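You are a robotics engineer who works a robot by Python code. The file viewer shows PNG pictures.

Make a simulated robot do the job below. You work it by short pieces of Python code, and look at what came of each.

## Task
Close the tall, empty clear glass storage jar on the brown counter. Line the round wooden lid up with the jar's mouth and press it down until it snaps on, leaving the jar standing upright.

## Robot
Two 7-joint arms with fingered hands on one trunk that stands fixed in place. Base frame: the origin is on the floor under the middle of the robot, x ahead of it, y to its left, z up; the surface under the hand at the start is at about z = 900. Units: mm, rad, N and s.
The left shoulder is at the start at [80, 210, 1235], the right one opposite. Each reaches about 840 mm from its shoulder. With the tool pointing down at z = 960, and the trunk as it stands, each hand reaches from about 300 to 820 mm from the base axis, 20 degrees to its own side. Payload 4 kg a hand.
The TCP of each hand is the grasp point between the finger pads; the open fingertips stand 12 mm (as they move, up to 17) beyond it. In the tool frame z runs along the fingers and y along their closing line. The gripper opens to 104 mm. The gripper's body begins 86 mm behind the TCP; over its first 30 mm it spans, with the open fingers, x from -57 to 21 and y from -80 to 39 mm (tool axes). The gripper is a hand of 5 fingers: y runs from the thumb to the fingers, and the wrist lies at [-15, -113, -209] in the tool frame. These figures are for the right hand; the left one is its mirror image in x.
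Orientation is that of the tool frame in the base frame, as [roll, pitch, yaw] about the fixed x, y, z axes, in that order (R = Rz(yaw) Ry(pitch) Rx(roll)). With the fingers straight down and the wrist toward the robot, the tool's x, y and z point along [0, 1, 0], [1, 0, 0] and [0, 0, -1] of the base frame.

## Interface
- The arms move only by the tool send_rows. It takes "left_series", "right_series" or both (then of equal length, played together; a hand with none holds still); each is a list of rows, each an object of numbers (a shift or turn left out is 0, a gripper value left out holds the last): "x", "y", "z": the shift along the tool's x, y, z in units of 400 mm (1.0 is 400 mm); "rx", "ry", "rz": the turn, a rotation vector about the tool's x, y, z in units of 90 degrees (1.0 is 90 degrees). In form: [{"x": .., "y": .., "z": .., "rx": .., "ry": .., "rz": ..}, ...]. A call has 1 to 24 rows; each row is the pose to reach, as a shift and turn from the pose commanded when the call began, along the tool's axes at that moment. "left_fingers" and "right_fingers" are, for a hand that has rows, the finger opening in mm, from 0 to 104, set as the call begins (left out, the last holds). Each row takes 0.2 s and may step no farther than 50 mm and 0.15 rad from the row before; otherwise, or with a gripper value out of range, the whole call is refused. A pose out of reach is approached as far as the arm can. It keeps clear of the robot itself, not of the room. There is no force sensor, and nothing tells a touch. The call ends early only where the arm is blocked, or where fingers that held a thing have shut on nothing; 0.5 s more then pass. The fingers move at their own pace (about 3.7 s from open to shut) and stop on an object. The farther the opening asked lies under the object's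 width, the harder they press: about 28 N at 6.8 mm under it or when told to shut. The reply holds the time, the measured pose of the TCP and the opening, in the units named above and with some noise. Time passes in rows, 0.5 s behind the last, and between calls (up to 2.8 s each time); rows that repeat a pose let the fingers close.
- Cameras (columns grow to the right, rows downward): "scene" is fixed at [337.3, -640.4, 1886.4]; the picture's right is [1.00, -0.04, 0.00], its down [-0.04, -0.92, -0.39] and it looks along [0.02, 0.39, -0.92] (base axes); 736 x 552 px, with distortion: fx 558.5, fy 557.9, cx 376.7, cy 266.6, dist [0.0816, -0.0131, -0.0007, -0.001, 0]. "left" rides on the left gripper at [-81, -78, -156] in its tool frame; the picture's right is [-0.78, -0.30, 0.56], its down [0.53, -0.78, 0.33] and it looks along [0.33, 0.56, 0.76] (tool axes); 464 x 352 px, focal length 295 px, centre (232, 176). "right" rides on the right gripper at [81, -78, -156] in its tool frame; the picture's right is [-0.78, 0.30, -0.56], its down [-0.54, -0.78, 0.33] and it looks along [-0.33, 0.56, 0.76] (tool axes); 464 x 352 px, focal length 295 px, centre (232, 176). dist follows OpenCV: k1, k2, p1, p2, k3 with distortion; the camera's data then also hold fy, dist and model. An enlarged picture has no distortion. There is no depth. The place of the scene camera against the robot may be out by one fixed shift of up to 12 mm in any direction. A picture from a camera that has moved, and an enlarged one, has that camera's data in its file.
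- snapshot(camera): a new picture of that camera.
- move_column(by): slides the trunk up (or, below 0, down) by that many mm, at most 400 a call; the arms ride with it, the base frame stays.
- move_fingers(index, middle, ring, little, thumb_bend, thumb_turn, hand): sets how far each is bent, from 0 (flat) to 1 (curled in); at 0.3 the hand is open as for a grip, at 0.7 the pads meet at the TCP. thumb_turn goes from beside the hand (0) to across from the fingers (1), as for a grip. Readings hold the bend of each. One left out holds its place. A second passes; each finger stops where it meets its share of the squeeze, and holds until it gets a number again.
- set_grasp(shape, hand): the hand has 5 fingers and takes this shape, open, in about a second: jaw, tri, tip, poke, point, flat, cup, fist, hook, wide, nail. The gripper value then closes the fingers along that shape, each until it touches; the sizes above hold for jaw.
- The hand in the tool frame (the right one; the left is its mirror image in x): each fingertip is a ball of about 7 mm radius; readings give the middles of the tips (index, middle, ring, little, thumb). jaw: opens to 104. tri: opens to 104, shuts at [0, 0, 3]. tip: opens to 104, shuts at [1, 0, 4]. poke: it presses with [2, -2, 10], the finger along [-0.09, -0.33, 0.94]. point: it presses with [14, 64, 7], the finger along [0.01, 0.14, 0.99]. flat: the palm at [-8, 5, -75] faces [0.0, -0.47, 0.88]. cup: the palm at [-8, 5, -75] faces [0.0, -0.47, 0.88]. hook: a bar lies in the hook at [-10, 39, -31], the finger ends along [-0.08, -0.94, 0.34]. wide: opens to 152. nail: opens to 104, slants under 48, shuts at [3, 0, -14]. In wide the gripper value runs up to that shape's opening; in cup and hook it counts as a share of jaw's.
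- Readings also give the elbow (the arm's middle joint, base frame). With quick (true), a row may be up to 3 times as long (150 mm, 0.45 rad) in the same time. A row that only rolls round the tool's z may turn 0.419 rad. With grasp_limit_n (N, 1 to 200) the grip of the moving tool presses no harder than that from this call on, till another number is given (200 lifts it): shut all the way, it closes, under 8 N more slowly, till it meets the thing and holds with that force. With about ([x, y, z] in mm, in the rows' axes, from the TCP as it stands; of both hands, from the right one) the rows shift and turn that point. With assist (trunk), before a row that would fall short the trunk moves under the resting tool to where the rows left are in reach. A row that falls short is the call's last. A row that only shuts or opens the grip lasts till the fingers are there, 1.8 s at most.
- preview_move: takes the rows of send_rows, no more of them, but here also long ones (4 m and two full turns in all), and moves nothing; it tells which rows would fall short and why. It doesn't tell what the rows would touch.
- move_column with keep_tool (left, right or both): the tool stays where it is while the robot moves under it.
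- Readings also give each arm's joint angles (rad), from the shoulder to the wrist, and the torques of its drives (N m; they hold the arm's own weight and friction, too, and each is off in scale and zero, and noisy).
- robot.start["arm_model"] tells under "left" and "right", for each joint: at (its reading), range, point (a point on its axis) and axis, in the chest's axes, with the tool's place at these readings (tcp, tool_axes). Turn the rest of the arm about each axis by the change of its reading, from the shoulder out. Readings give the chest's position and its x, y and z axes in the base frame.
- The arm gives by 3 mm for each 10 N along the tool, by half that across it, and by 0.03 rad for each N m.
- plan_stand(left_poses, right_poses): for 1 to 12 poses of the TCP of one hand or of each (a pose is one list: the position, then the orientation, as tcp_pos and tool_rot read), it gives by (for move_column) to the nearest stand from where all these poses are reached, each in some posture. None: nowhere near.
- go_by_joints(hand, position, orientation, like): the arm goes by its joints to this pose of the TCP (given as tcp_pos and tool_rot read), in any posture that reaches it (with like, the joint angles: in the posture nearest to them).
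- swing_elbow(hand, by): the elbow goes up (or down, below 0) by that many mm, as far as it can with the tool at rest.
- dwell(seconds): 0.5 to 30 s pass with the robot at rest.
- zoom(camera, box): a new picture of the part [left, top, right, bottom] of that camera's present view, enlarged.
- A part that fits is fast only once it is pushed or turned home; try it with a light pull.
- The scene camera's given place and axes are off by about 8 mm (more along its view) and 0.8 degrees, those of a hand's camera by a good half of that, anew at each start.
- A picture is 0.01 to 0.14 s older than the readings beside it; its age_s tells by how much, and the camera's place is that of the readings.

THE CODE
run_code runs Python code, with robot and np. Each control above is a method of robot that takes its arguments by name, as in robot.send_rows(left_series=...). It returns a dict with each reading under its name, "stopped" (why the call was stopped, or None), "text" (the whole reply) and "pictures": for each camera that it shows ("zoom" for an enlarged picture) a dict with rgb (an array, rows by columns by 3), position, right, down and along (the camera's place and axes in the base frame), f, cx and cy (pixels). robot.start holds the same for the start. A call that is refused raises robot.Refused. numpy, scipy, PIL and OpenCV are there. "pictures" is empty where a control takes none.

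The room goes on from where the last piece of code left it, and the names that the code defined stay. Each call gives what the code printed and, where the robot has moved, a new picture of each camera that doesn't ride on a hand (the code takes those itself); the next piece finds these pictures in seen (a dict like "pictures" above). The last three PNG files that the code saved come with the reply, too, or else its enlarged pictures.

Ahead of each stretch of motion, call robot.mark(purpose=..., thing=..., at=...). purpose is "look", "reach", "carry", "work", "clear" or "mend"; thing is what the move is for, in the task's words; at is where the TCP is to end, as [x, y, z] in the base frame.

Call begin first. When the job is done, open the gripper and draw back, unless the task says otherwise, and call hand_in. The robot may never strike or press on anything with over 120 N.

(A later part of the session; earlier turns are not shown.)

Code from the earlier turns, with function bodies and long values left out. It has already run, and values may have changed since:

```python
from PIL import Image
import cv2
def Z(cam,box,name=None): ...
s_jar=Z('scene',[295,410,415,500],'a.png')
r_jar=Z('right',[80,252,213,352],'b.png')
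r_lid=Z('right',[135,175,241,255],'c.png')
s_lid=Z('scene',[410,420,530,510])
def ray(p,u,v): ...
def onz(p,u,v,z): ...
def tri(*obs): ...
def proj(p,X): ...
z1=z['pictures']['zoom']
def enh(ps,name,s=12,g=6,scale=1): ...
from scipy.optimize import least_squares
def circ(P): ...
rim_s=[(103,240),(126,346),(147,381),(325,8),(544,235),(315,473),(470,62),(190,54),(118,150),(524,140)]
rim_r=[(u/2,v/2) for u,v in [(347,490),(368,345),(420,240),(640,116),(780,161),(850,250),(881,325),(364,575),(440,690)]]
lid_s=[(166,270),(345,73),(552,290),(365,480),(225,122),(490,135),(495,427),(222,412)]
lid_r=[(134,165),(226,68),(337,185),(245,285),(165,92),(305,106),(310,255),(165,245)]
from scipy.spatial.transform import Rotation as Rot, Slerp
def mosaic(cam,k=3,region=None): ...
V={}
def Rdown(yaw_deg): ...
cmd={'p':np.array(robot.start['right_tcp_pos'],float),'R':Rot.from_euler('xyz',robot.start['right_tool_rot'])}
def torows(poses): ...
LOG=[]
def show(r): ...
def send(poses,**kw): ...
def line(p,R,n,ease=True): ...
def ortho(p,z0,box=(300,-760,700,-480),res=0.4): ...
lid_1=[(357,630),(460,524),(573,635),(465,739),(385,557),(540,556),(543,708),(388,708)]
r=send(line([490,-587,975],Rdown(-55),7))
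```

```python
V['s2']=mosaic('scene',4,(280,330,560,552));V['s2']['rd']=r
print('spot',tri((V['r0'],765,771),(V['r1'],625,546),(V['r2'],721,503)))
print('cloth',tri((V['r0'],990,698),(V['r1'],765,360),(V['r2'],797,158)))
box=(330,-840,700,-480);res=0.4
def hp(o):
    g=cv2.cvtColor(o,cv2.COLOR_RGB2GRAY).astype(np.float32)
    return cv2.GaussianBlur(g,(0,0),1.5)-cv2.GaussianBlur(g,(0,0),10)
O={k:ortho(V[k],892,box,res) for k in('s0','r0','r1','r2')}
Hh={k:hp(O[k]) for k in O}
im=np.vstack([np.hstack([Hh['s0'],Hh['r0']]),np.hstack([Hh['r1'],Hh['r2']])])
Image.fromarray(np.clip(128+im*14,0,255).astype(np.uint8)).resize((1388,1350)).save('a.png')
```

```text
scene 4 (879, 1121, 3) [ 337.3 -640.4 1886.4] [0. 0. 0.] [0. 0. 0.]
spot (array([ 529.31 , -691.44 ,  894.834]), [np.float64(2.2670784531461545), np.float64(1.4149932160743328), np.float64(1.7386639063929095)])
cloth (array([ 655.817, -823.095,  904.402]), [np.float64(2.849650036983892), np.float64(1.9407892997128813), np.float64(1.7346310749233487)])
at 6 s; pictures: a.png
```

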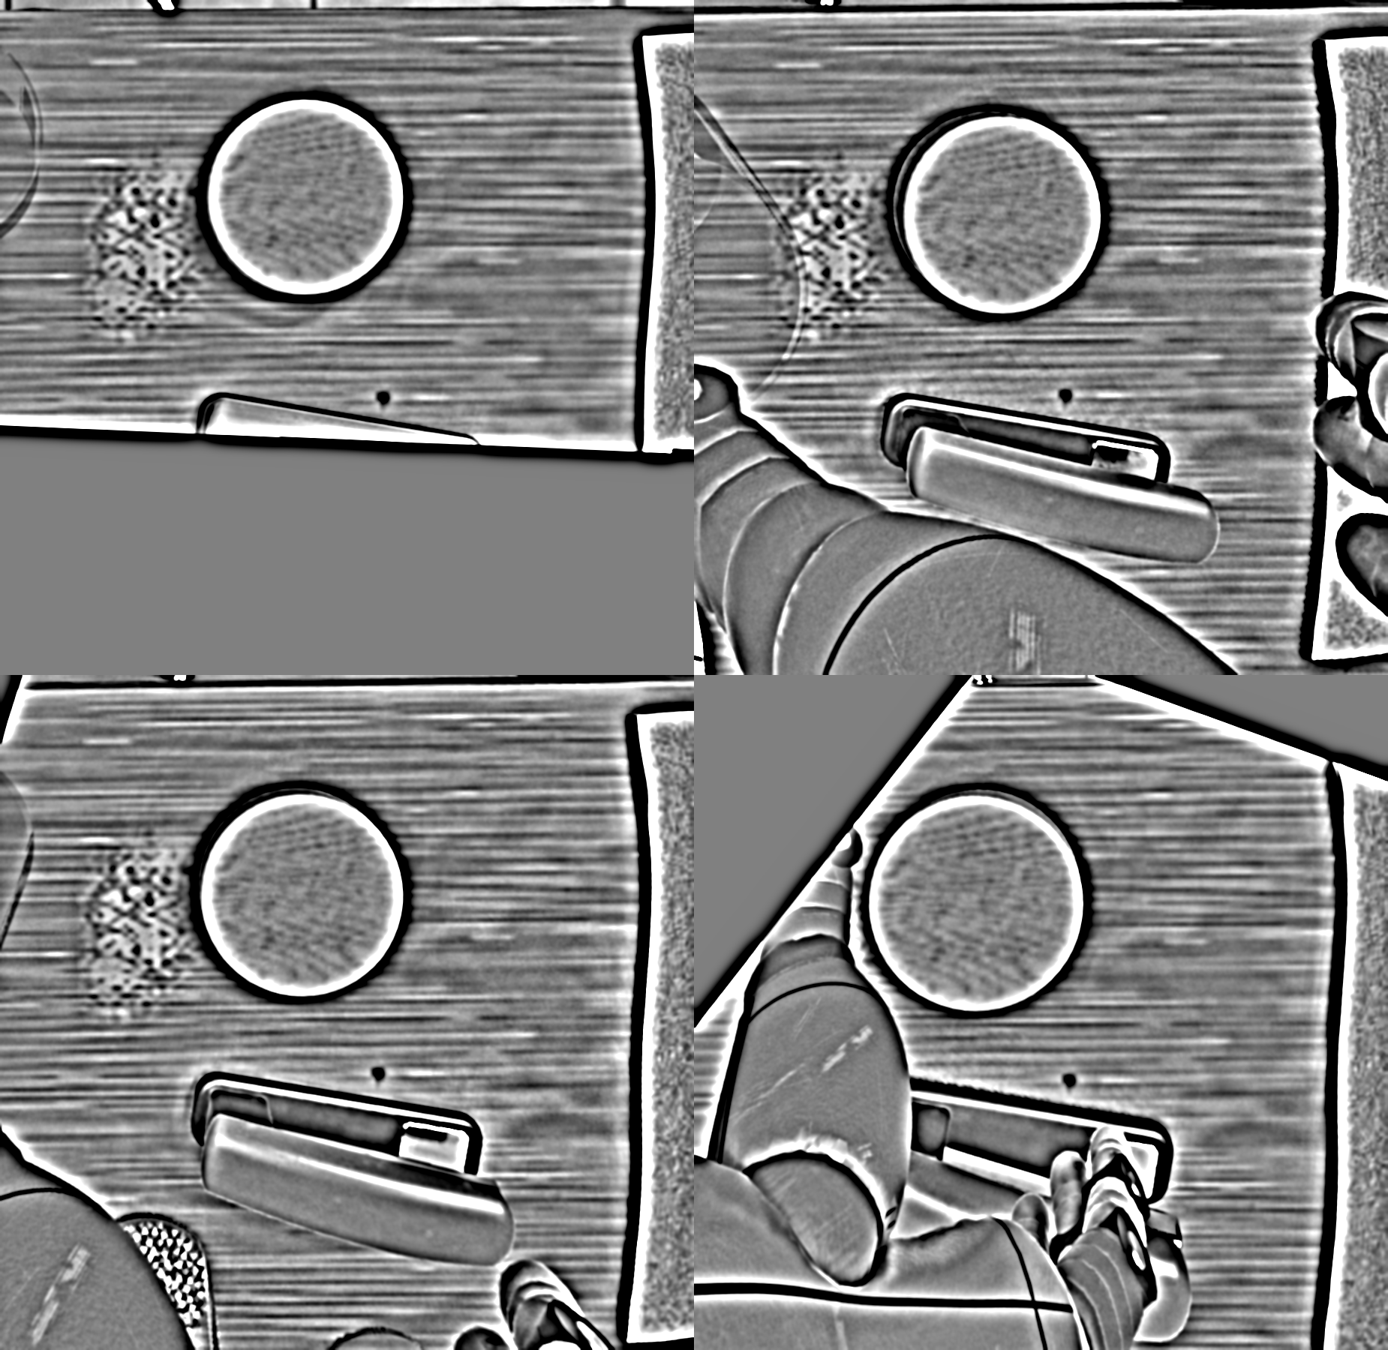

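```python
def match(pa,pb,z0,pts,half=(22,14),srch=14,res=0.4,thr=0.7,ca=None,cb=None):
    ca=ca or pa;cb=cb or pb;out=[]
    for x,y in pts:
        m=10
        A=hp(ortho(ca,z0,(x-half[0]-m,y-half[1]-m,x+half[0]+m,y+half[1]+m),res));B=hp(ortho(cb,z0,(x-half[0]-srch-m,y-half[1]-srch-m,x+half[0]+srch+m,y+half[1]+srch+m),res))
        k=int(round(m/res));A=A[k:-k,k:-k];B=B[k:-k,k:-k]
        if A.std()<0.2 or np.abs(A).max()>22:continue
        C=cv2.matchTemplate(B,A,cv2.TM_CCOEFF_NORMED);_,mx,_,(i,j)=cv2.minMaxLoc(C)
        if mx<thr or i in(0,C.shape[1]-1) or j in(0,C.shape[0]-1):continue
        di=0.5*(C[j,i-1]-C[j,i+1])/(C[j,i-1]-2*mx+C[j,i+1]);dj=0.5*(C[j-1,i]-C[j+1,i])/(C[j-1,i]-2*mx+C[j+1,i])
        dx=(i+di)*res-srch;dy=-((j+dj)*res-srch)
        out.append((proj(ca,[x,y,z0])[0],proj(cb,[x+dx,y+dy,z0])[0],mx,(x,y,round(dx,1),round(dy,1))))
    return out
grid=[(x,y) for x in range(360,640,20) for y in range(-505,-800,-18) if np.hypot(max(abs(x-492)-22,0),max(abs(y+592)-14,0))>62 and not(410<x<625 and y<-690-max(0,x-450)*0.1)]
M={}
for a,b in[('r1','r0'),('r1','r2'),('r1','s0'),('r0','r2'),('s0','r2')]:
    M[a,b,'c']=match(V[a],V[b],893,grid)
    M[a,b,'l']=match(V[a],V[b],915,[(487+i,-587+j) for i in(-12,0,12) for j in(-12,0,12)],half=(16,16),srch=10,thr=0.5)
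    print(a,b,len(M[a,b,'c']),len(M[a,b,'l']),[m[3] for m in M[a,b,'l']][:3])
Rc_tool=np.array([[-0.78,0.30,-0.56],[-0.54,-0.78,0.33],[-0.33,0.56,0.76]]).T
def camR(p):return Rot.from_matrix(np.c_[p['right'],p['down'],p['along']])
Rct=Rot.concatenate([Rot.from_euler('xyz',V[k]['rd']['right_tool_rot']).inv()*camR(V[k]) for k in('r0','r1','r2')]).mean()
for k in('r0','r1','r2'):
    Rt=Rot.from_euler('xyz',V[k]['rd']['right_tool_rot']);print(Rt.inv().apply(V[k]['position']-V[k]['rd']['right_tcp_pos']),(Rt.inv()*camR(V[k])*Rct.inv()).as_rotvec()*1000)
def corr(p,he,sc,e=None):
    q=dict(p);R=camR(p)
    if p['cam']=='right':
        Rt=R*Rct.inv();q['position']=p['position']+Rt.apply(he[:3]);R=R*Rot.from_rotvec(he[3:6]/1000)
        q['f']=p['f']*(1+he[6]/1000)
    else:
        q['position']=p['position']+sc[:3];R=R*Rot.from_rotvec(sc[3:6]/1000)
    if e is not None:q['position']=q['position']+e[:3];R=Rot.from_rotvec(e[3:]/1000)*R
    q['right'],q['down'],q['along']=R.as_matrix().T
    return q
def onzv(p,uv,z):
    uv=np.atleast_2d(uv);d=np.outer((uv[:,0]-p['cx'])/p['f'],p['right'])+np.outer((uv[:,1]-p['cy'])/p['f'],p['down'])+p['along']
    return p['position']+d*((z-p['position'][2])/d[:,2])[:,None]
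rk=['r0','r1','r2']
def unpack(x):
    he,sc=x[:7],x[7:13];C={k:corr(V[k],he,sc,x[15+6*i:21+6*i]) for i,k in enumerate(rk)}
    for k in V:
        if k not in C:C[k]=corr(V[k],he,sc)
    return C
def resid(x):
    C=unpack(x);out=[x[:3]/3,x[3:6]/5,[x[6]/2],x[7:10]/9,x[10:13]/9]
    for i in range(len(rk)):out+=[x[15+6*i:18+6*i]/0.3,x[18+6*i:21+6*i]/1.0]
    for (a,b,t),ms in M.items():
        if not ms:continue
        zz=x[13] if t=='c' else x[14]
        d=onzv(C[a],[m[0] for m in ms],zz)-onzv(C[b],[m[1] for m in ms],zz)
        d=(d[:,:2]/([0.8,0.3] if t=='c' else [0.4,0.4])).ravel();out.append(np.sign(d)*np.sqrt(np.log1p(d**2)))
    return np.concatenate(out)
x0=np.zeros(15+18);x0[13:15]=895,915
sol=least_squares(resid,x0);x=sol.x;sd=np.sqrt(np.diag(np.linalg.inv(sol.jac.T@sol.jac)))
print(x[:15],sd[:15],x[15:],sol.cost,len(sol.fun),sep='\n')
```

```text
r1 r0 83 9 [(475, -599, np.float32(-2.0), np.float32(1.3)), (475, -587, np.float32(-2.0), np.float32(1.1)), (475, -575, np.float32(-1.9), np.float32(1.0))]
r1 r2 38 9 [(475, -599, np.float32(-3.6), np.float32(-2.2)), (475, -587, np.float32(-3.4), np.float32(-1.9)), (475, -575, np.float32(-3.5), np.float32(-1.6))]
r1 s0 84 9 [(475, -599, np.float32(3.1), np.float32(2.6)), (475, -587, np.float32(3.3), np.float32(2.7)), (475, -575, np.float32(3.4), np.float32(2.7))]
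r0 r2 37 9 [(475, -599, np.float32(-1.5), np.float32(-3.5)), (475, -587, np.float32(-1.4), np.float32(-3.1)), (475, -575, np.float32(-1.4), np.float32(-2.7))]
s0 r2 38 9 [(475, -599, np.float32(-6.7), np.float32(-4.9)), (475, -587, np.float32(-6.8), np.float32(-4.6)), (475, -575, np.float32(-6.9), np.float32(-4.4))]
[  79.037  -79.455 -154.453] [0.477 0.693 0.688]
[  81.689  -77.489 -156.124] [ 1.395 -2.243  0.072]
[  82.153  -77.319 -156.135] [-1.873  1.55  -0.761]
[ -4.288   4.062  -1.779  -4.003   2.279  -3.944   0.026   2.852  -0.608 -15.711  -3.535  -7.545  -4.015 903.153 928.306]
[1.095 1.294 2.853 2.401 1.757 3.106 1.651 2.947 3.254 3.47  3.43  3.257 3.694 2.984 2.962]
[ 0.124  0.019  0.123 -0.35  -0.52   1.493 -0.156  0.053 -0.091  0.073 -0.102 -1.623  0.029 -0.072 -0.015  0.578  0.371  0.131]
42.27776969940088
681
at 6 s; pictures: none, as the robot has not moved
```

```python
C=unpack(x)
def tips(rd):return np.array(rd['right_tcp_pos'])+Rot.from_euler('xyz',rd['right_tool_rot']).apply(rd['right_fingertips'])
def drawtips(im,p,rd,col):
    for t in tips(rd):
        d=t-p['position'];D=np.linalg.norm(d);d/=D;a=np.cross(d,[0.3,1,0.1]);a/=np.linalg.norm(a);b=np.cross(d,a)
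        th=np.linspace(0,2*np.pi,60);uv=proj(p,t+7*(np.outer(np.cos(th),a)+np.outer(np.sin(th),b)))
        cv2.polylines(im,[(uv*16).astype(np.int32)],True,col,1,cv2.LINE_AA,4)
def bright(a,g=0.6):return (255*(a/255.)**g).astype(np.uint8)
ims=[]
for k,bx in(('r0',(740,420,1040,680)),('r2',(700,340,925,535)),('s2',(740,620,1000,845)),('s1',(660,700,920,925))):
    im=bright(V[k]['rgb']);drawtips(im,V[k],V[k]['rd'],(255,0,0));drawtips(im,C[k],V[k]['rd'],(0,255,0))
    ims.append(cv2.resize(im[bx[1]:bx[3],bx[0]:bx[2]],(690,600),interpolation=cv2.INTER_CUBIC))
Image.fromarray(np.vstack([np.hstack(ims[:2]),np.hstack(ims[2:])])).save('a.png')
s_lid['cam']='scene';s_jar['cam']='scene';r_jar['cam']='right'
he,sc=x[:7],x[7:13]
print(circ([onz(corr(s_lid,he,sc),*q,x[14]-2) for q in lid_s]))
for zz in range(1050,1080,5):
    print(zz,circ([onz(corr(s_jar,he,sc),*q,zz) for q in rim_s]),circ([onz(corr(r_jar,he,sc,x[15:21]),*q,zz) for q in rim_r]))
zz=Z('right',[110,200,270,335],'b.png')
```

```text
[ 482.  -590.6   49.6    0.2]
1050 [ 297.9 -570.2   50.3    0.3] [ 299.9 -578.4   51.7    0.2]
1055 [ 298.1 -570.7   50.     0.3] [ 299.3 -576.3   51.     0.2]
1060 [ 298.4 -571.1   49.7    0.3] [ 298.6 -574.2   50.4    0.2]
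1065 [ 298.7 -571.5   49.4    0.3] [ 297.9 -572.2   49.7    0.2]
1070 [ 298.9 -572.    49.1    0.3] [ 297.3 -570.1   49.     0.2]
1075 [ 299.2 -572.4   48.8    0.3] [ 296.6 -568.    48.3    0.2]
b.png (352, 464, 3) {'f': 769.6, 'cx': 341.5, 'cy': -62.6}
at 6 s; pictures: a.png, b.png
```

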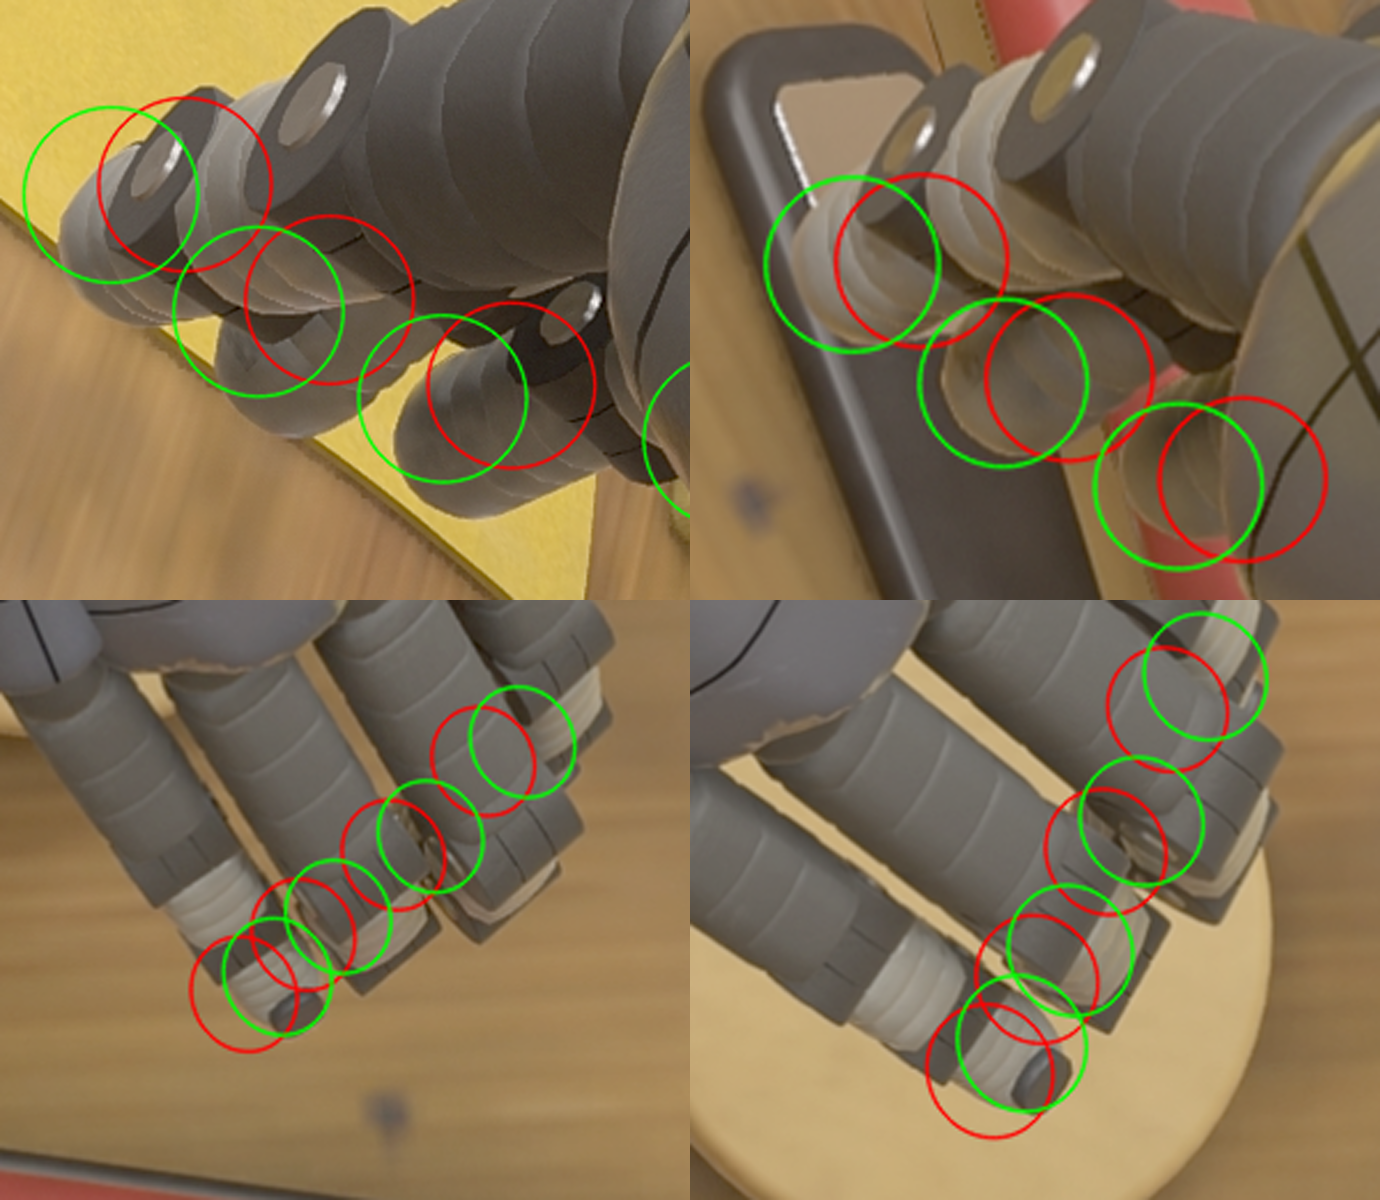

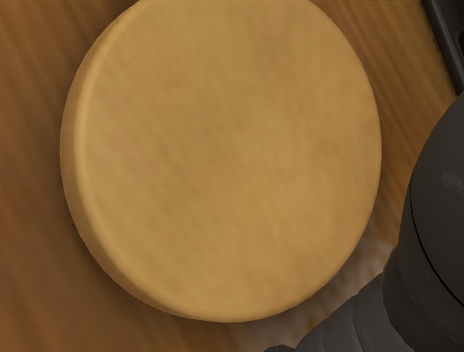

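```python
TIP={'r0':[(800,524),(867.4,576),(945.2,610.6)],'r2':[(760.3,426.1),(807.6,463.5),(866.6,489.8)]}
def fromtcp(p,w=1.0):
    q=dict(p)
    if p['cam']!='right':return q
    Rt=Rot.from_euler('xyz',p['rd']['right_tool_rot']);q['position']=w*(np.array(p['rd']['right_tcp_pos'])+Rt.apply([81,-78,-156]))+(1-w)*p['position']
    q['right'],q['down'],q['along']=Rot.concatenate([Rt*Rct,camR(p)]).mean([w,1-w]).as_matrix().T;return q
def toolcam(p,he):
    q=dict(p);q['position']=np.array([81.,-78,-156]);q['right'],q['down'],q['along']=Rct.as_matrix().T;return corr(q,he,None)
def unpack(x):
    he,sc=x[:7],x[7:13];C={k:corr(VV[k],he,sc,x[15+6*i:21+6*i]) for i,k in enumerate(rk)}
    for k in VV:
        if k not in C:C[k]=corr(VV[k],he,sc)
    return C
def resid2(x):
    out=[resid(x)]
    for k,uv in TIP.items():
        q=toolcam(V[k],x[:7]);out.append(((proj(q,np.array(V[k]['rd']['right_fingertips'][:3]))-uv)/q['f']*225/1.0).ravel())
    return np.concatenate(out)
for w in(0,0.5,1):
    VV={k:fromtcp(V[k],w) for k in V}
    sol=least_squares(resid2,x0);x=sol.x;sd=np.sqrt(np.diag(np.linalg.inv(sol.jac.T@sol.jac)))
    print(w,x[:15],sd[:15],x[15:],sol.cost,sol.fun[-12:],sep='\n');he,sc=x[:7],x[7:13]
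    print('lid',circ([onz(corr(s_lid,he,sc),*q,x[14]-2) for q in lid_s]))
C=unpack(x)
def ring(c,r,n=120,R=None):
    th=np.linspace(0,2*np.pi,n);P=np.c_[r*np.cos(th),r*np.sin(th),0*th]
    return np.array(c)+(P if R is None else R.apply(P))
def draw(im,p,P,col):cv2.polylines(im,[(proj(p,P)*16).astype(np.int32)],False,col,1,cv2.LINE_AA,4)
lc=circ([onz(corr(s_lid,he,sc),*q,x[14]-2) for q in lid_s])
im=V['r2']['rgb'].copy()
for dz,col in((2,(255,0,0)),(12,(0,255,0)),(18,(0,0,255)),(25,(255,255,255))):draw(im,C['r2'],ring([lc[0],lc[1],x[14]-dz],lc[2]),col)
Image.fromarray(im[540:1010,320:790]).resize((1175,1175),Image.BICUBIC).save('a.png')
```

```text
0
[ -2.129   4.497   0.004  -3.946   3.566  -3.31    0.038   3.788   0.231 -15.188  -3.773  -6.795  -3.027 900.54  925.705]
[0.61  1.164 1.079 2.301 1.601 2.991 1.647 2.902 3.244 2.234 3.426 3.228 3.504 1.122 1.067]
[ 0.259 -0.133  0.19  -1.13  -0.835  1.53  -0.236  0.059  0.008  0.091 -0.134 -1.779 -0.027  0.074 -0.181  1.142  0.304 -0.116]
46.75945267082467
[ 0.193 -0.332 -0.533 -0.74  -0.17  -0.228 -0.427 -0.983  0.034 -0.655 -0.433  1.228]
lid [ 483.8 -590.1   49.7    0.2]
0.5
[ -0.872   2.991  -1.908  -4.974   3.479  -2.702   0.257   2.374   1.447 -12.523  -3.187  -6.187  -2.338 901.723 926.985]
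[0.615 1.167 1.082 2.301 1.603 2.993 1.647 2.898 3.235 2.235 3.412 3.218 3.507 1.126 1.072]
[ 0.224 -0.172  0.031 -0.612 -0.537  1.162 -0.277  0.166  0.187 -0.259  0.395 -1.556  0.05   0.004 -0.204  0.861 -0.081  0.021]
43.431699391703994
[ 0.483 -0.296 -0.388 -0.831 -0.198 -0.412 -0.262 -0.776  0.055 -0.583 -0.573  1.19 ]
lid [ 482.9 -588.3   49.8    0.2]
1
[  0.392   1.485  -3.824  -5.997   3.397  -2.094   0.482   0.952   2.663  -9.855  -2.601  -5.567  -1.653 902.908 928.267]
[0.621 1.171 1.086 2.303 1.606 2.996 1.647 2.896 3.23  2.241 3.402 3.211 3.513 1.13  1.076]
[ 0.191 -0.211 -0.126 -0.1   -0.245  0.797 -0.316  0.272  0.364 -0.605  0.918 -1.329  0.124 -0.064 -0.227  0.585 -0.461  0.154]
44.54559074997096
[ 0.769 -0.261 -0.243 -0.918 -0.222 -0.591 -0.097 -0.572  0.079 -0.512 -0.706  1.153]
lid [ 482.1 -586.6   49.9    0.2]
at 6 s; pictures: a.png
```

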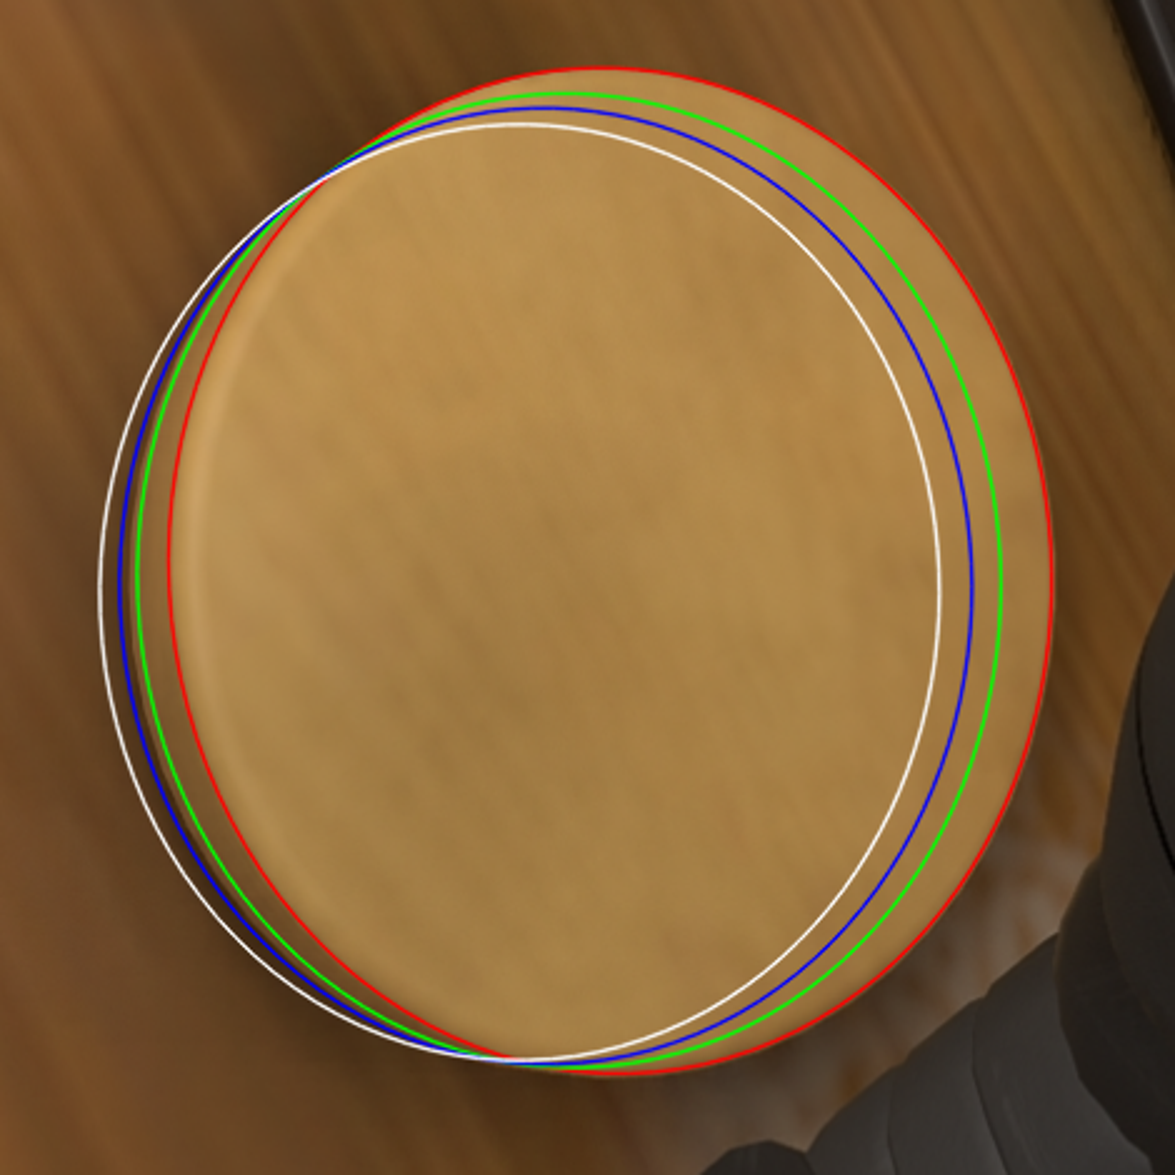

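```python
AM=robot.start['arm_model']['right']
def fk(q,chest=np.array([3,-2,1235.5])):
    R=Rot.identity();t=np.zeros(3);P=[]
    for i in range(7):
        p=np.array(AM['point'][i]);P.append(R.apply(p)+t)
        Ri=Rot.from_rotvec(np.array(AM['axis'][i])*(q[i]-AM['at'][i]))
        t=t+R.apply(p-Ri.apply(p));R=R*Ri
    Rc=Rot.from_matrix(np.array(robot.start['chest axes']).T)
    return Rc.apply(R.apply(AM['tcp'])+t)+chest,Rc*R*Rot.from_matrix(np.array(AM['tool_axes']).T),Rc.apply(P)+chest
def ik(q,p,R,n=30):
    q=np.array(q,float);p0,R0,_=fk(q);sl=Slerp([0,1],Rot.concatenate([R0,R]))
    for s in list(np.linspace(0,1,n))+[1,1]:
        a,Ra,_=fk(q);J=np.zeros((6,7))
        for i in range(7):
            d=q.copy();d[i]+=1e-4;b,Rb,_=fk(d);J[:,i]=np.r_[b-a,(Rb*Ra.inv()).as_rotvec()]/1e-4
        q+=np.linalg.pinv(J)@np.r_[p0+(np.array(p)-p0)*s-a,(sl(s)*Ra.inv()).as_rotvec()]
    return q
q1=LOG[0][2]['right_joint angles'];q2=LOG[1][2]['right_joint angles']
qq=ik(q1,[490,-587,975],Rdown(-55));print(qq,q2,fk(qq)[2][3],fk(q2)[2][3:],fk(q2)[0])
rim=ring([298,-570,1066],50)
def clear(q):
    P=fk(q)[2];a=P[5]+(P[4]-P[5])*1.45;S=a+np.outer(np.linspace(0,1,60),P[5]-a)
    return np.min(np.linalg.norm(S[:,None]-rim[None],axis=2)),np.min(np.linalg.norm(P[3]-rim,axis=1))
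print('now',clear(q2))
for yw in(-55,-65,-75,-85):
    q=ik(q2,[486,-585,922],Rdown(yw));print(yw,q,fk(q)[2][3],clear(q))
    q=ik(ik(q,[486,-585,1110],Rdown(yw)),[300,-570,1110],Rdown(yw));print('   at jar',q,fk(q)[2][3])
a=Z('scene',[160,290,520,552],'a.png')
```

```text
[ 1.332  1.126 -1.162  1.337  0.569 -1.363  0.79 ] [1.34, 1.124, -1.155, 1.358, 0.569, -1.379, 0.789] [ 125.648 -473.792 1099.412] [[ 123.44  -473.792 1098.695]
 [ 214.8   -470.557 1134.061]
 [ 409.237 -500.557 1188.136]
 [ 433.438 -534.967 1132.161]] [ 486.828 -584.642  978.85 ]
now (np.float64(94.76308122760116), np.float64(152.85483181952247))
-55 [ 1.354  1.025 -1.218  1.312  0.491 -1.26   0.806] [ 116.244 -460.517 1073.897] (np.float64(62.872040410757144), np.float64(162.38011565363382))
   at jar [ 1.811  1.211 -0.903  1.88   0.888 -1.791  0.6  ] [  -0.739 -474.396 1118.329]
-65 [ 1.297  1.03  -1.21   1.291  0.409 -1.356  0.997] [ 130.593 -458.811 1075.103] (np.float64(68.93796410342624), np.float64(151.25609446234176))
   at jar [ 1.751  1.21  -0.904  1.891  0.776 -1.886  0.765] [  15.101 -478.612 1118.062]
-75 [ 1.233  1.041 -1.196  1.249  0.352 -1.454  1.17 ] [ 147.208 -456.488 1077.614] (np.float64(74.677660922537), np.float64(139.23373567780283))
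   at jar [ 1.688  1.215 -0.908  1.884  0.677 -1.987  0.921] [  32.243 -482.792 1119.47 ]
-85 [ 1.162  1.056 -1.174  1.187  0.314 -1.549  1.327] [ 165.408 -453.147 1081.245] (np.float64(79.97441984936397), np.float64(127.651941996725))
   at jar [ 1.623  1.224 -0.916  1.859  0.593 -2.087  1.069] [  49.833 -486.451 1122.237]
a.png (550, 736, 3) {'f': 1153.0, 'cx': 441.5, 'cy': -30.1}
at 6 s; pictures: a.png
```

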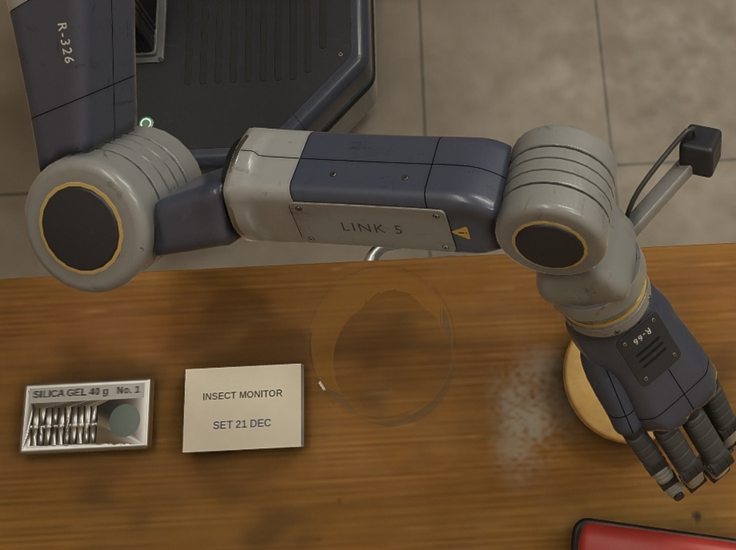

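```python
robot.mark(purpose='reach',thing='round wooden lid',at=[486,-586,922])
r=send(line([487.2,-585.6,922],Rdown(-68),5),right_fingers=124)
V['r3']=mosaic('right',3);V['r3']['rd']=r
Image.fromarray(V['r3']['rgb']).save('a.png')
print(clear(r['right_joint angles']),tips(r))
a=Z('scene',[300,360,556,552],'b.png')
```

```text
cmd [ 487.2 -585.6  922. ] [-3.142  0.     0.384]
{'stopped': None, 'time_s': 6.9, 'right_tcp_pos': [487.7, -585.0, 921.4], 'right_tool_rot': [3.141, -0.002, 0.386], 'right_grip_width': 123.5, 'right_fingertips': [[5.1, 68.6, -2.8], [-10.9, 69.2, -1.8], [-27.9, 69.7, -5.8], [-42.8, 66.9, -26.8], [0.0, -69.3, -4.1]], 'right_bend': [0.25, 0.25, 0.23, 0.17, 0.0, 0.98], 'right_joint angles': [1.285, 1.031, -1.208, 1.295, 0.391, -1.391, 1.054], 'right_joint torques': [0.99, 10.08, 3.12, 2.57, -1.06, 0.77, -0.2], 'right_elbow': [134.0, -459.9, 1073.0], 'chest position': [3.8, -2.1, 1236.2]}
right 16 (1055, 1391, 3) [ 533.  -484.2 1077.3] [0. 0. 0.] [0. 0. 0.]
(np.float64(71.84668312322992), np.float64(148.94183587062466)) [[ 518.246 -646.633  924.251]
 [ 503.651 -653.213  923.219]
 [ 488.082 -660.077  927.185]
 [ 473.18  -663.097  948.154]
 [ 461.601 -520.8    925.459]]
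b.png (550, 736, 3) {'f': 1617.7, 'cx': 221.3, 'cy': -264.0}
at 7 s; pictures: scene, a.png, b.png
```

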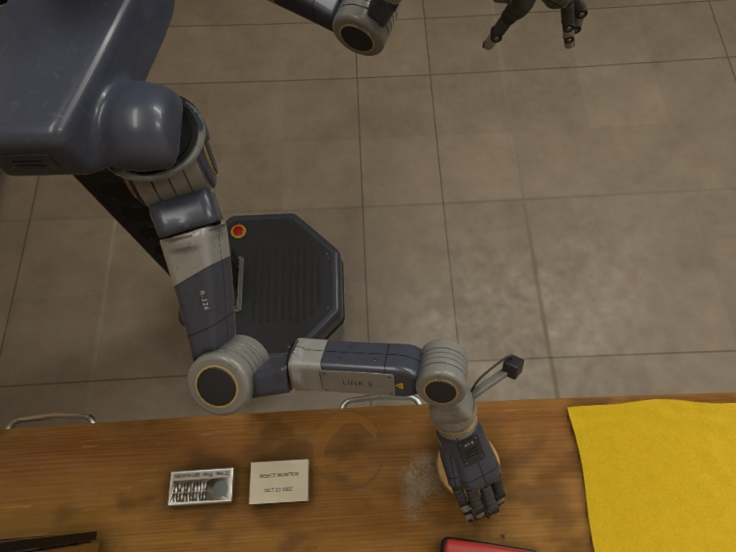

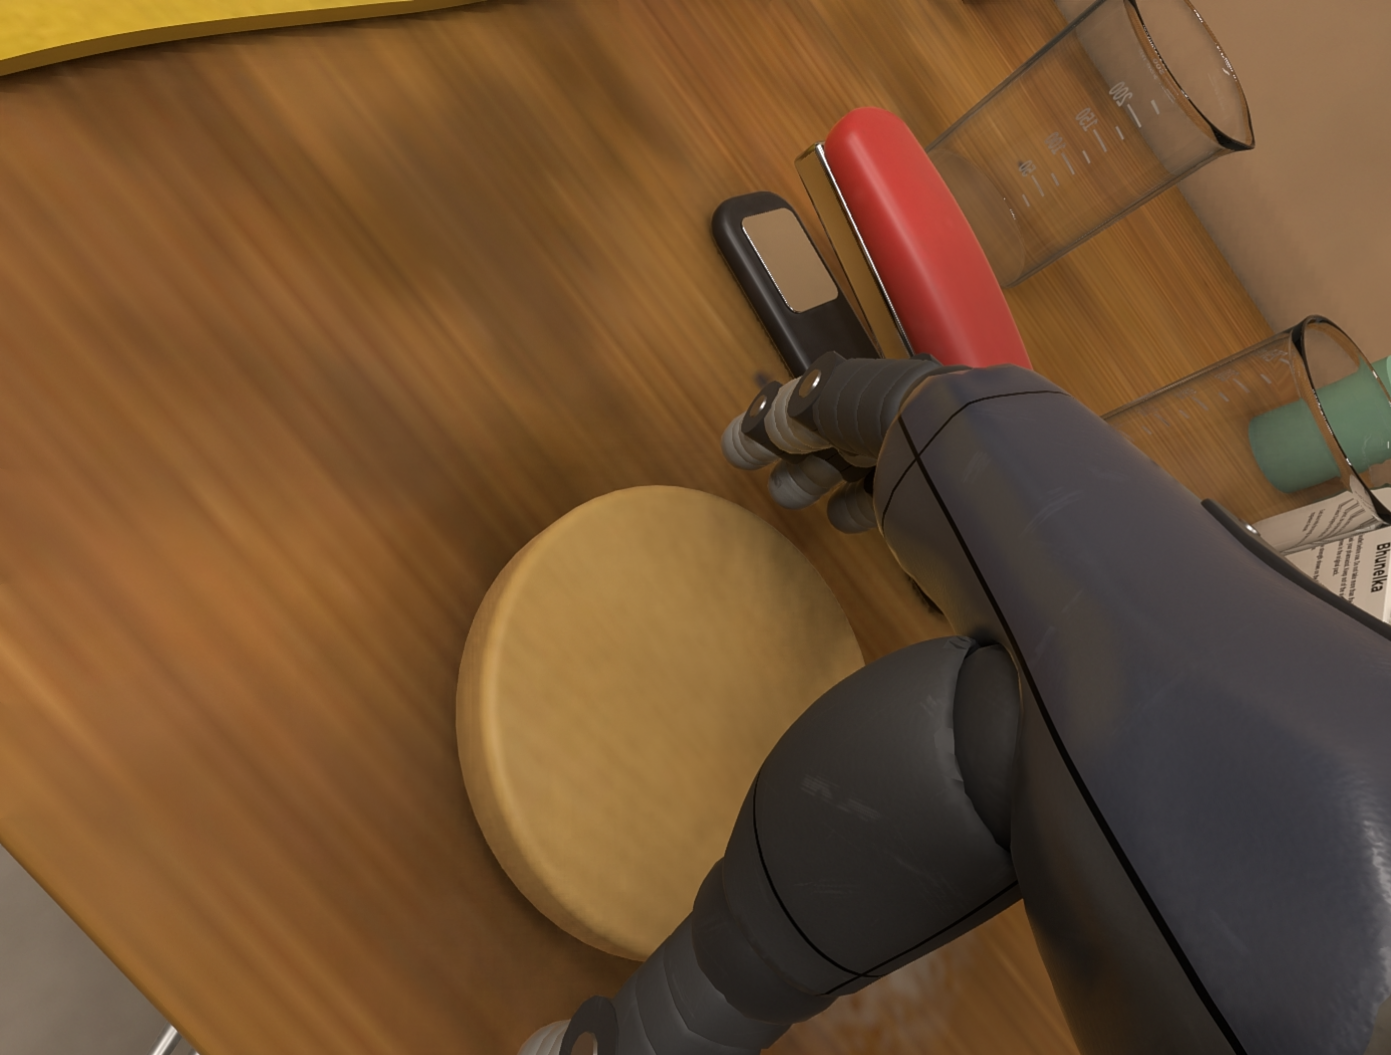

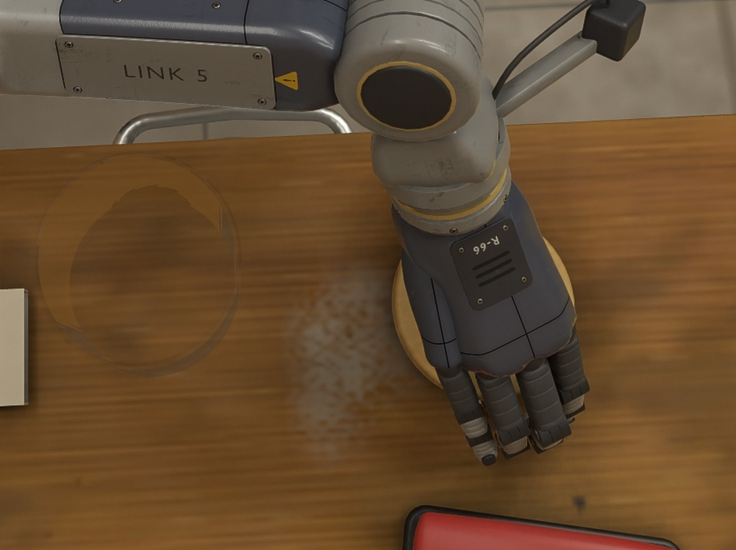

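```python
def refit():
    global x,C,VV,he,sc,sol
    VV={k:fromtcp(V[k],0.7) for k in V}
    xi=np.r_[x,np.zeros(15+6*len(rk)-len(x))]
    sol=least_squares(resid2,xi);x=sol.x;C=unpack(x);he,sc=x[:7],x[7:13]
    print(x[:15],x[15:].reshape(-1,6),sol.cost,sep='\n')
rk.append('r3')
for a in('r1','r2','s0'):
    M[a,'r3','c']=match(V[a],V['r3'],x[13],grid,ca=C[a],cb=corr(fromtcp(V['r3']),he,sc),srch=8)
    M[a,'r3','l']=match(V[a],V['r3'],x[14],[(495+i,-585+j) for i in(-5,5,12) for j in(-12,0,12)],half=(14,14),srch=6,thr=0.5,ca=C[a],cb=corr(fromtcp(V['r3']),he,sc))
    print(len(M[a,'r3','c']),len(M[a,'r3','l']))
refit()
lc=circ([onz(corr(s_lid,he,sc),*q,x[14]-2) for q in lid_s]);print(lc)
Rt=Rot.from_euler('xyz',r['right_tool_rot']);print('lid top in tool',Rt.inv().apply(np.array([lc[0],lc[1],x[14]])-r['right_tcp_pos']))
print(Rt.inv().apply(V['r3']['position']-r['right_tcp_pos']))
```

```text
30 8
31 9
28 8
[ -0.562   3.518  -2.098  -7.155   3.156  -2.37    0.935   3.832   0.569 -12.695  -2.113  -7.364  -1.097 901.515 926.79 ]
[[ 0.213 -0.254 -0.014 -0.387 -0.677  1.15 ]
 [-0.248  0.34   0.259 -0.518  0.273 -1.301]
 [ 0.171  0.283 -0.264  0.378 -0.537  0.194]
 [-0.141 -0.37   0.033  0.945  0.46  -0.326]]
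63.458733477392464
[ 482.9 -588.2   49.8    0.2]
lid top in tool [-5.641  1.161 -5.401]
[  80.228  -76.236 -155.785]
at 7 s; pictures: none, as the robot has not moved
```

```python
r=send([(cmd['p'],cmd['R'])],right_fingers=85,grasp_limit_n=22)
V['r4']=mosaic('right',3);V['r4']['rd']=r
Image.fromarray(V['r4']['rgb']).save('a.png')
a=Z('scene',[410,430,530,520],'b.png')
```

```text
cmd [ 487.2 -585.6  922. ] [-3.142  0.     0.384]
{'stopped': None, 'time_s': 8.4, 'right_tcp_pos': [488.0, -584.0, 922.6], 'right_tool_rot': [-3.141, -0.002, 0.387], 'right_grip_width': 90.6, 'right_fingertips': [[6.7, 49.9, 4.2], [-11.2, 52.1, 3.8], [-28.6, 48.1, -0.3], [-43.1, 44.9, -13.0], [1.4, -56.3, 3.4]], 'right_bend': [0.37, 0.35, 0.38, 0.42, 0.34, 0.98], 'right_joint angles': [1.285, 1.033, -1.206, 1.295, 0.393, -1.393, 1.051], 'right_joint torques': [0.16, 10.01, 2.92, 2.29, -0.76, 0.51, -0.2], 'right_elbow': [133.8, -457.0, 1073.9], 'chest position': [3.5, -2.0, 1236.3]}
right 16 (1055, 1391, 3) [ 534.  -484.3 1077.4] [0. 0. 0.] [0. 0. 0.]
b.png (550, 736, 3) {'f': 3463.7, 'cx': -204.3, 'cy': -1001.5}
at 8 s; pictures: scene, a.png, b.png
```

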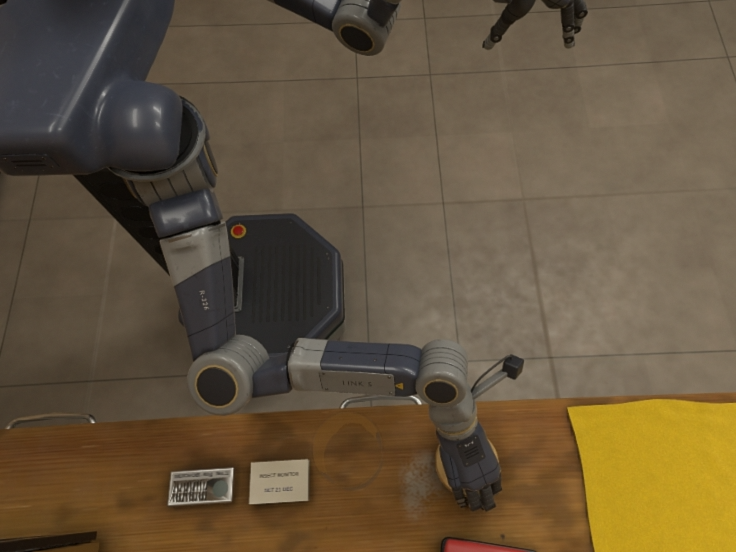

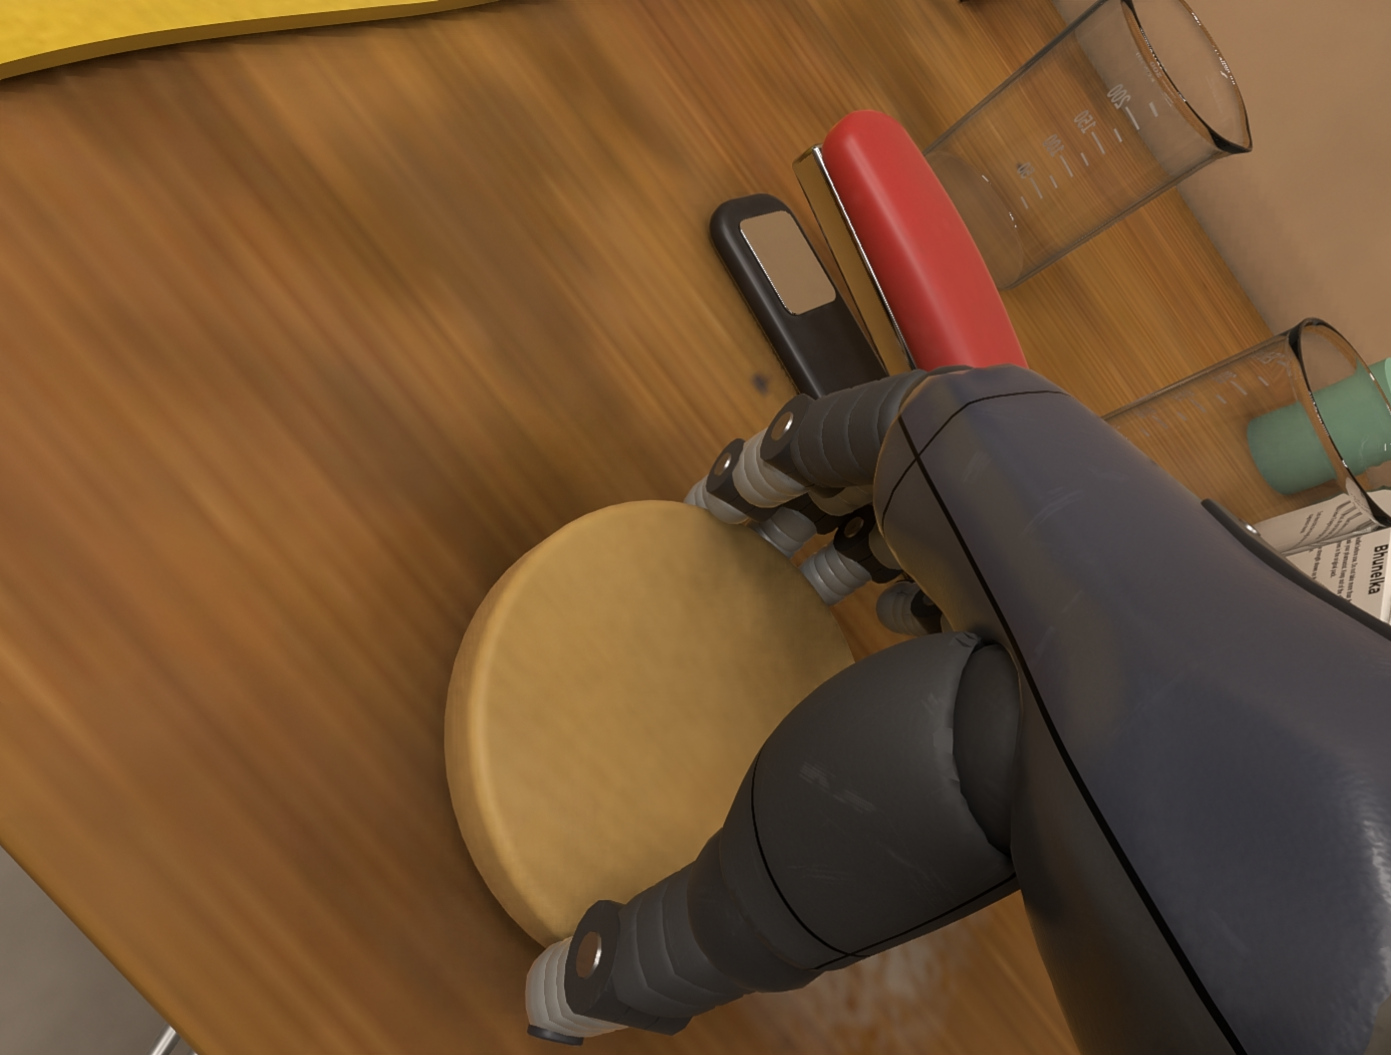

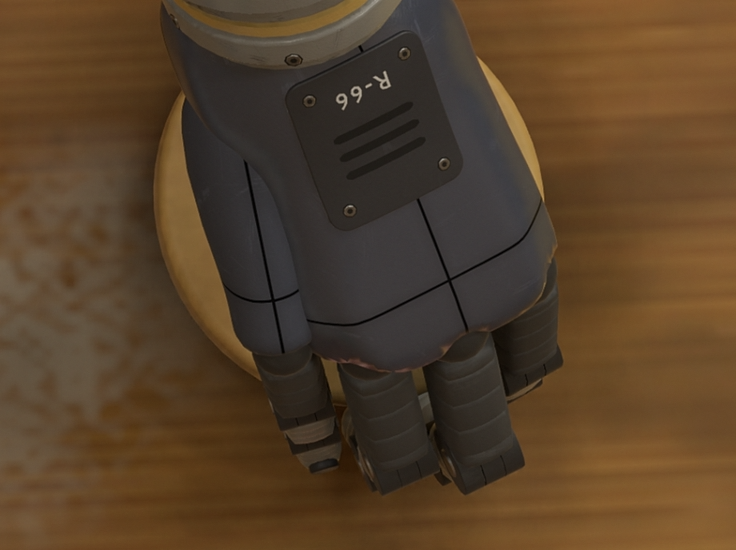

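```python
def bez(P,R,n):
    from math import comb
    P=np.array([cmd['p']]+list(P),float);k=len(P)-1
    sl=Slerp([0,1],Rot.concatenate([cmd['R'],R]));t=np.arange(1,n+1)/n;t=0.4*t+0.6*(3*t**2-2*t**3)
    return [(sum(comb(k,i)*s**i*(1-s)**(k-i)*P[i] for i in range(k+1)),sl(min(s,1))) for s in t]
robot.mark(purpose='carry',thing='round wooden lid',at=[304,-571,1085])
r=send(bez([[487,-585.6,1040],[487,-585,1118],[415,-580,1118]],Rdown(-62),10))
V['r5']=mosaic('right',3);V['r5']['rd']=r
Image.fromarray(V['r5']['rgb']).save('a.png')
V['s5']=mosaic('scene',6,(305,400,500,530));V['s5']['rd']=r
Image.fromarray(V['s5']['rgb']).save('b.png')
```

```text
cmd [ 415. -580. 1118.] [-3.142  0.     0.489]
{'stopped': None, 'time_s': 10.9, 'right_tcp_pos': [413.0, -579.3, 1120.8], 'right_tool_rot': [-3.14, 0.004, 0.492], 'right_grip_width': 90.7, 'right_fingertips': [[6.7, 49.9, 4.2], [-11.2, 52.1, 3.8], [-28.6, 48.1, -0.3], [-43.1, 44.9, -13.0], [-0.3, -55.3, 3.6]], 'right_bend': [0.37, 0.35, 0.38, 0.42, 0.33, 0.98], 'right_joint angles': [1.436, 1.337, -0.939, 1.588, 0.723, -1.798, 0.819], 'right_joint torques': [0.5, 10.51, 3.78, 0.4, -0.87, 0.79, -0.2], 'right_elbow': [101.8, -499.8, 1157.8], 'chest position': [2.5, -3.4, 1235.0]}
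right 16 (1055, 1391, 3) [ 449.7 -472.5 1276.3] [0. 0. 0.] [0. 0. 0.]
scene 4 (775, 1172, 3) [ 337.3 -640.4 1886.4] [0. 0. 0.] [0. 0. 0.]
at 11 s; pictures: scene, a.png, b.png
```

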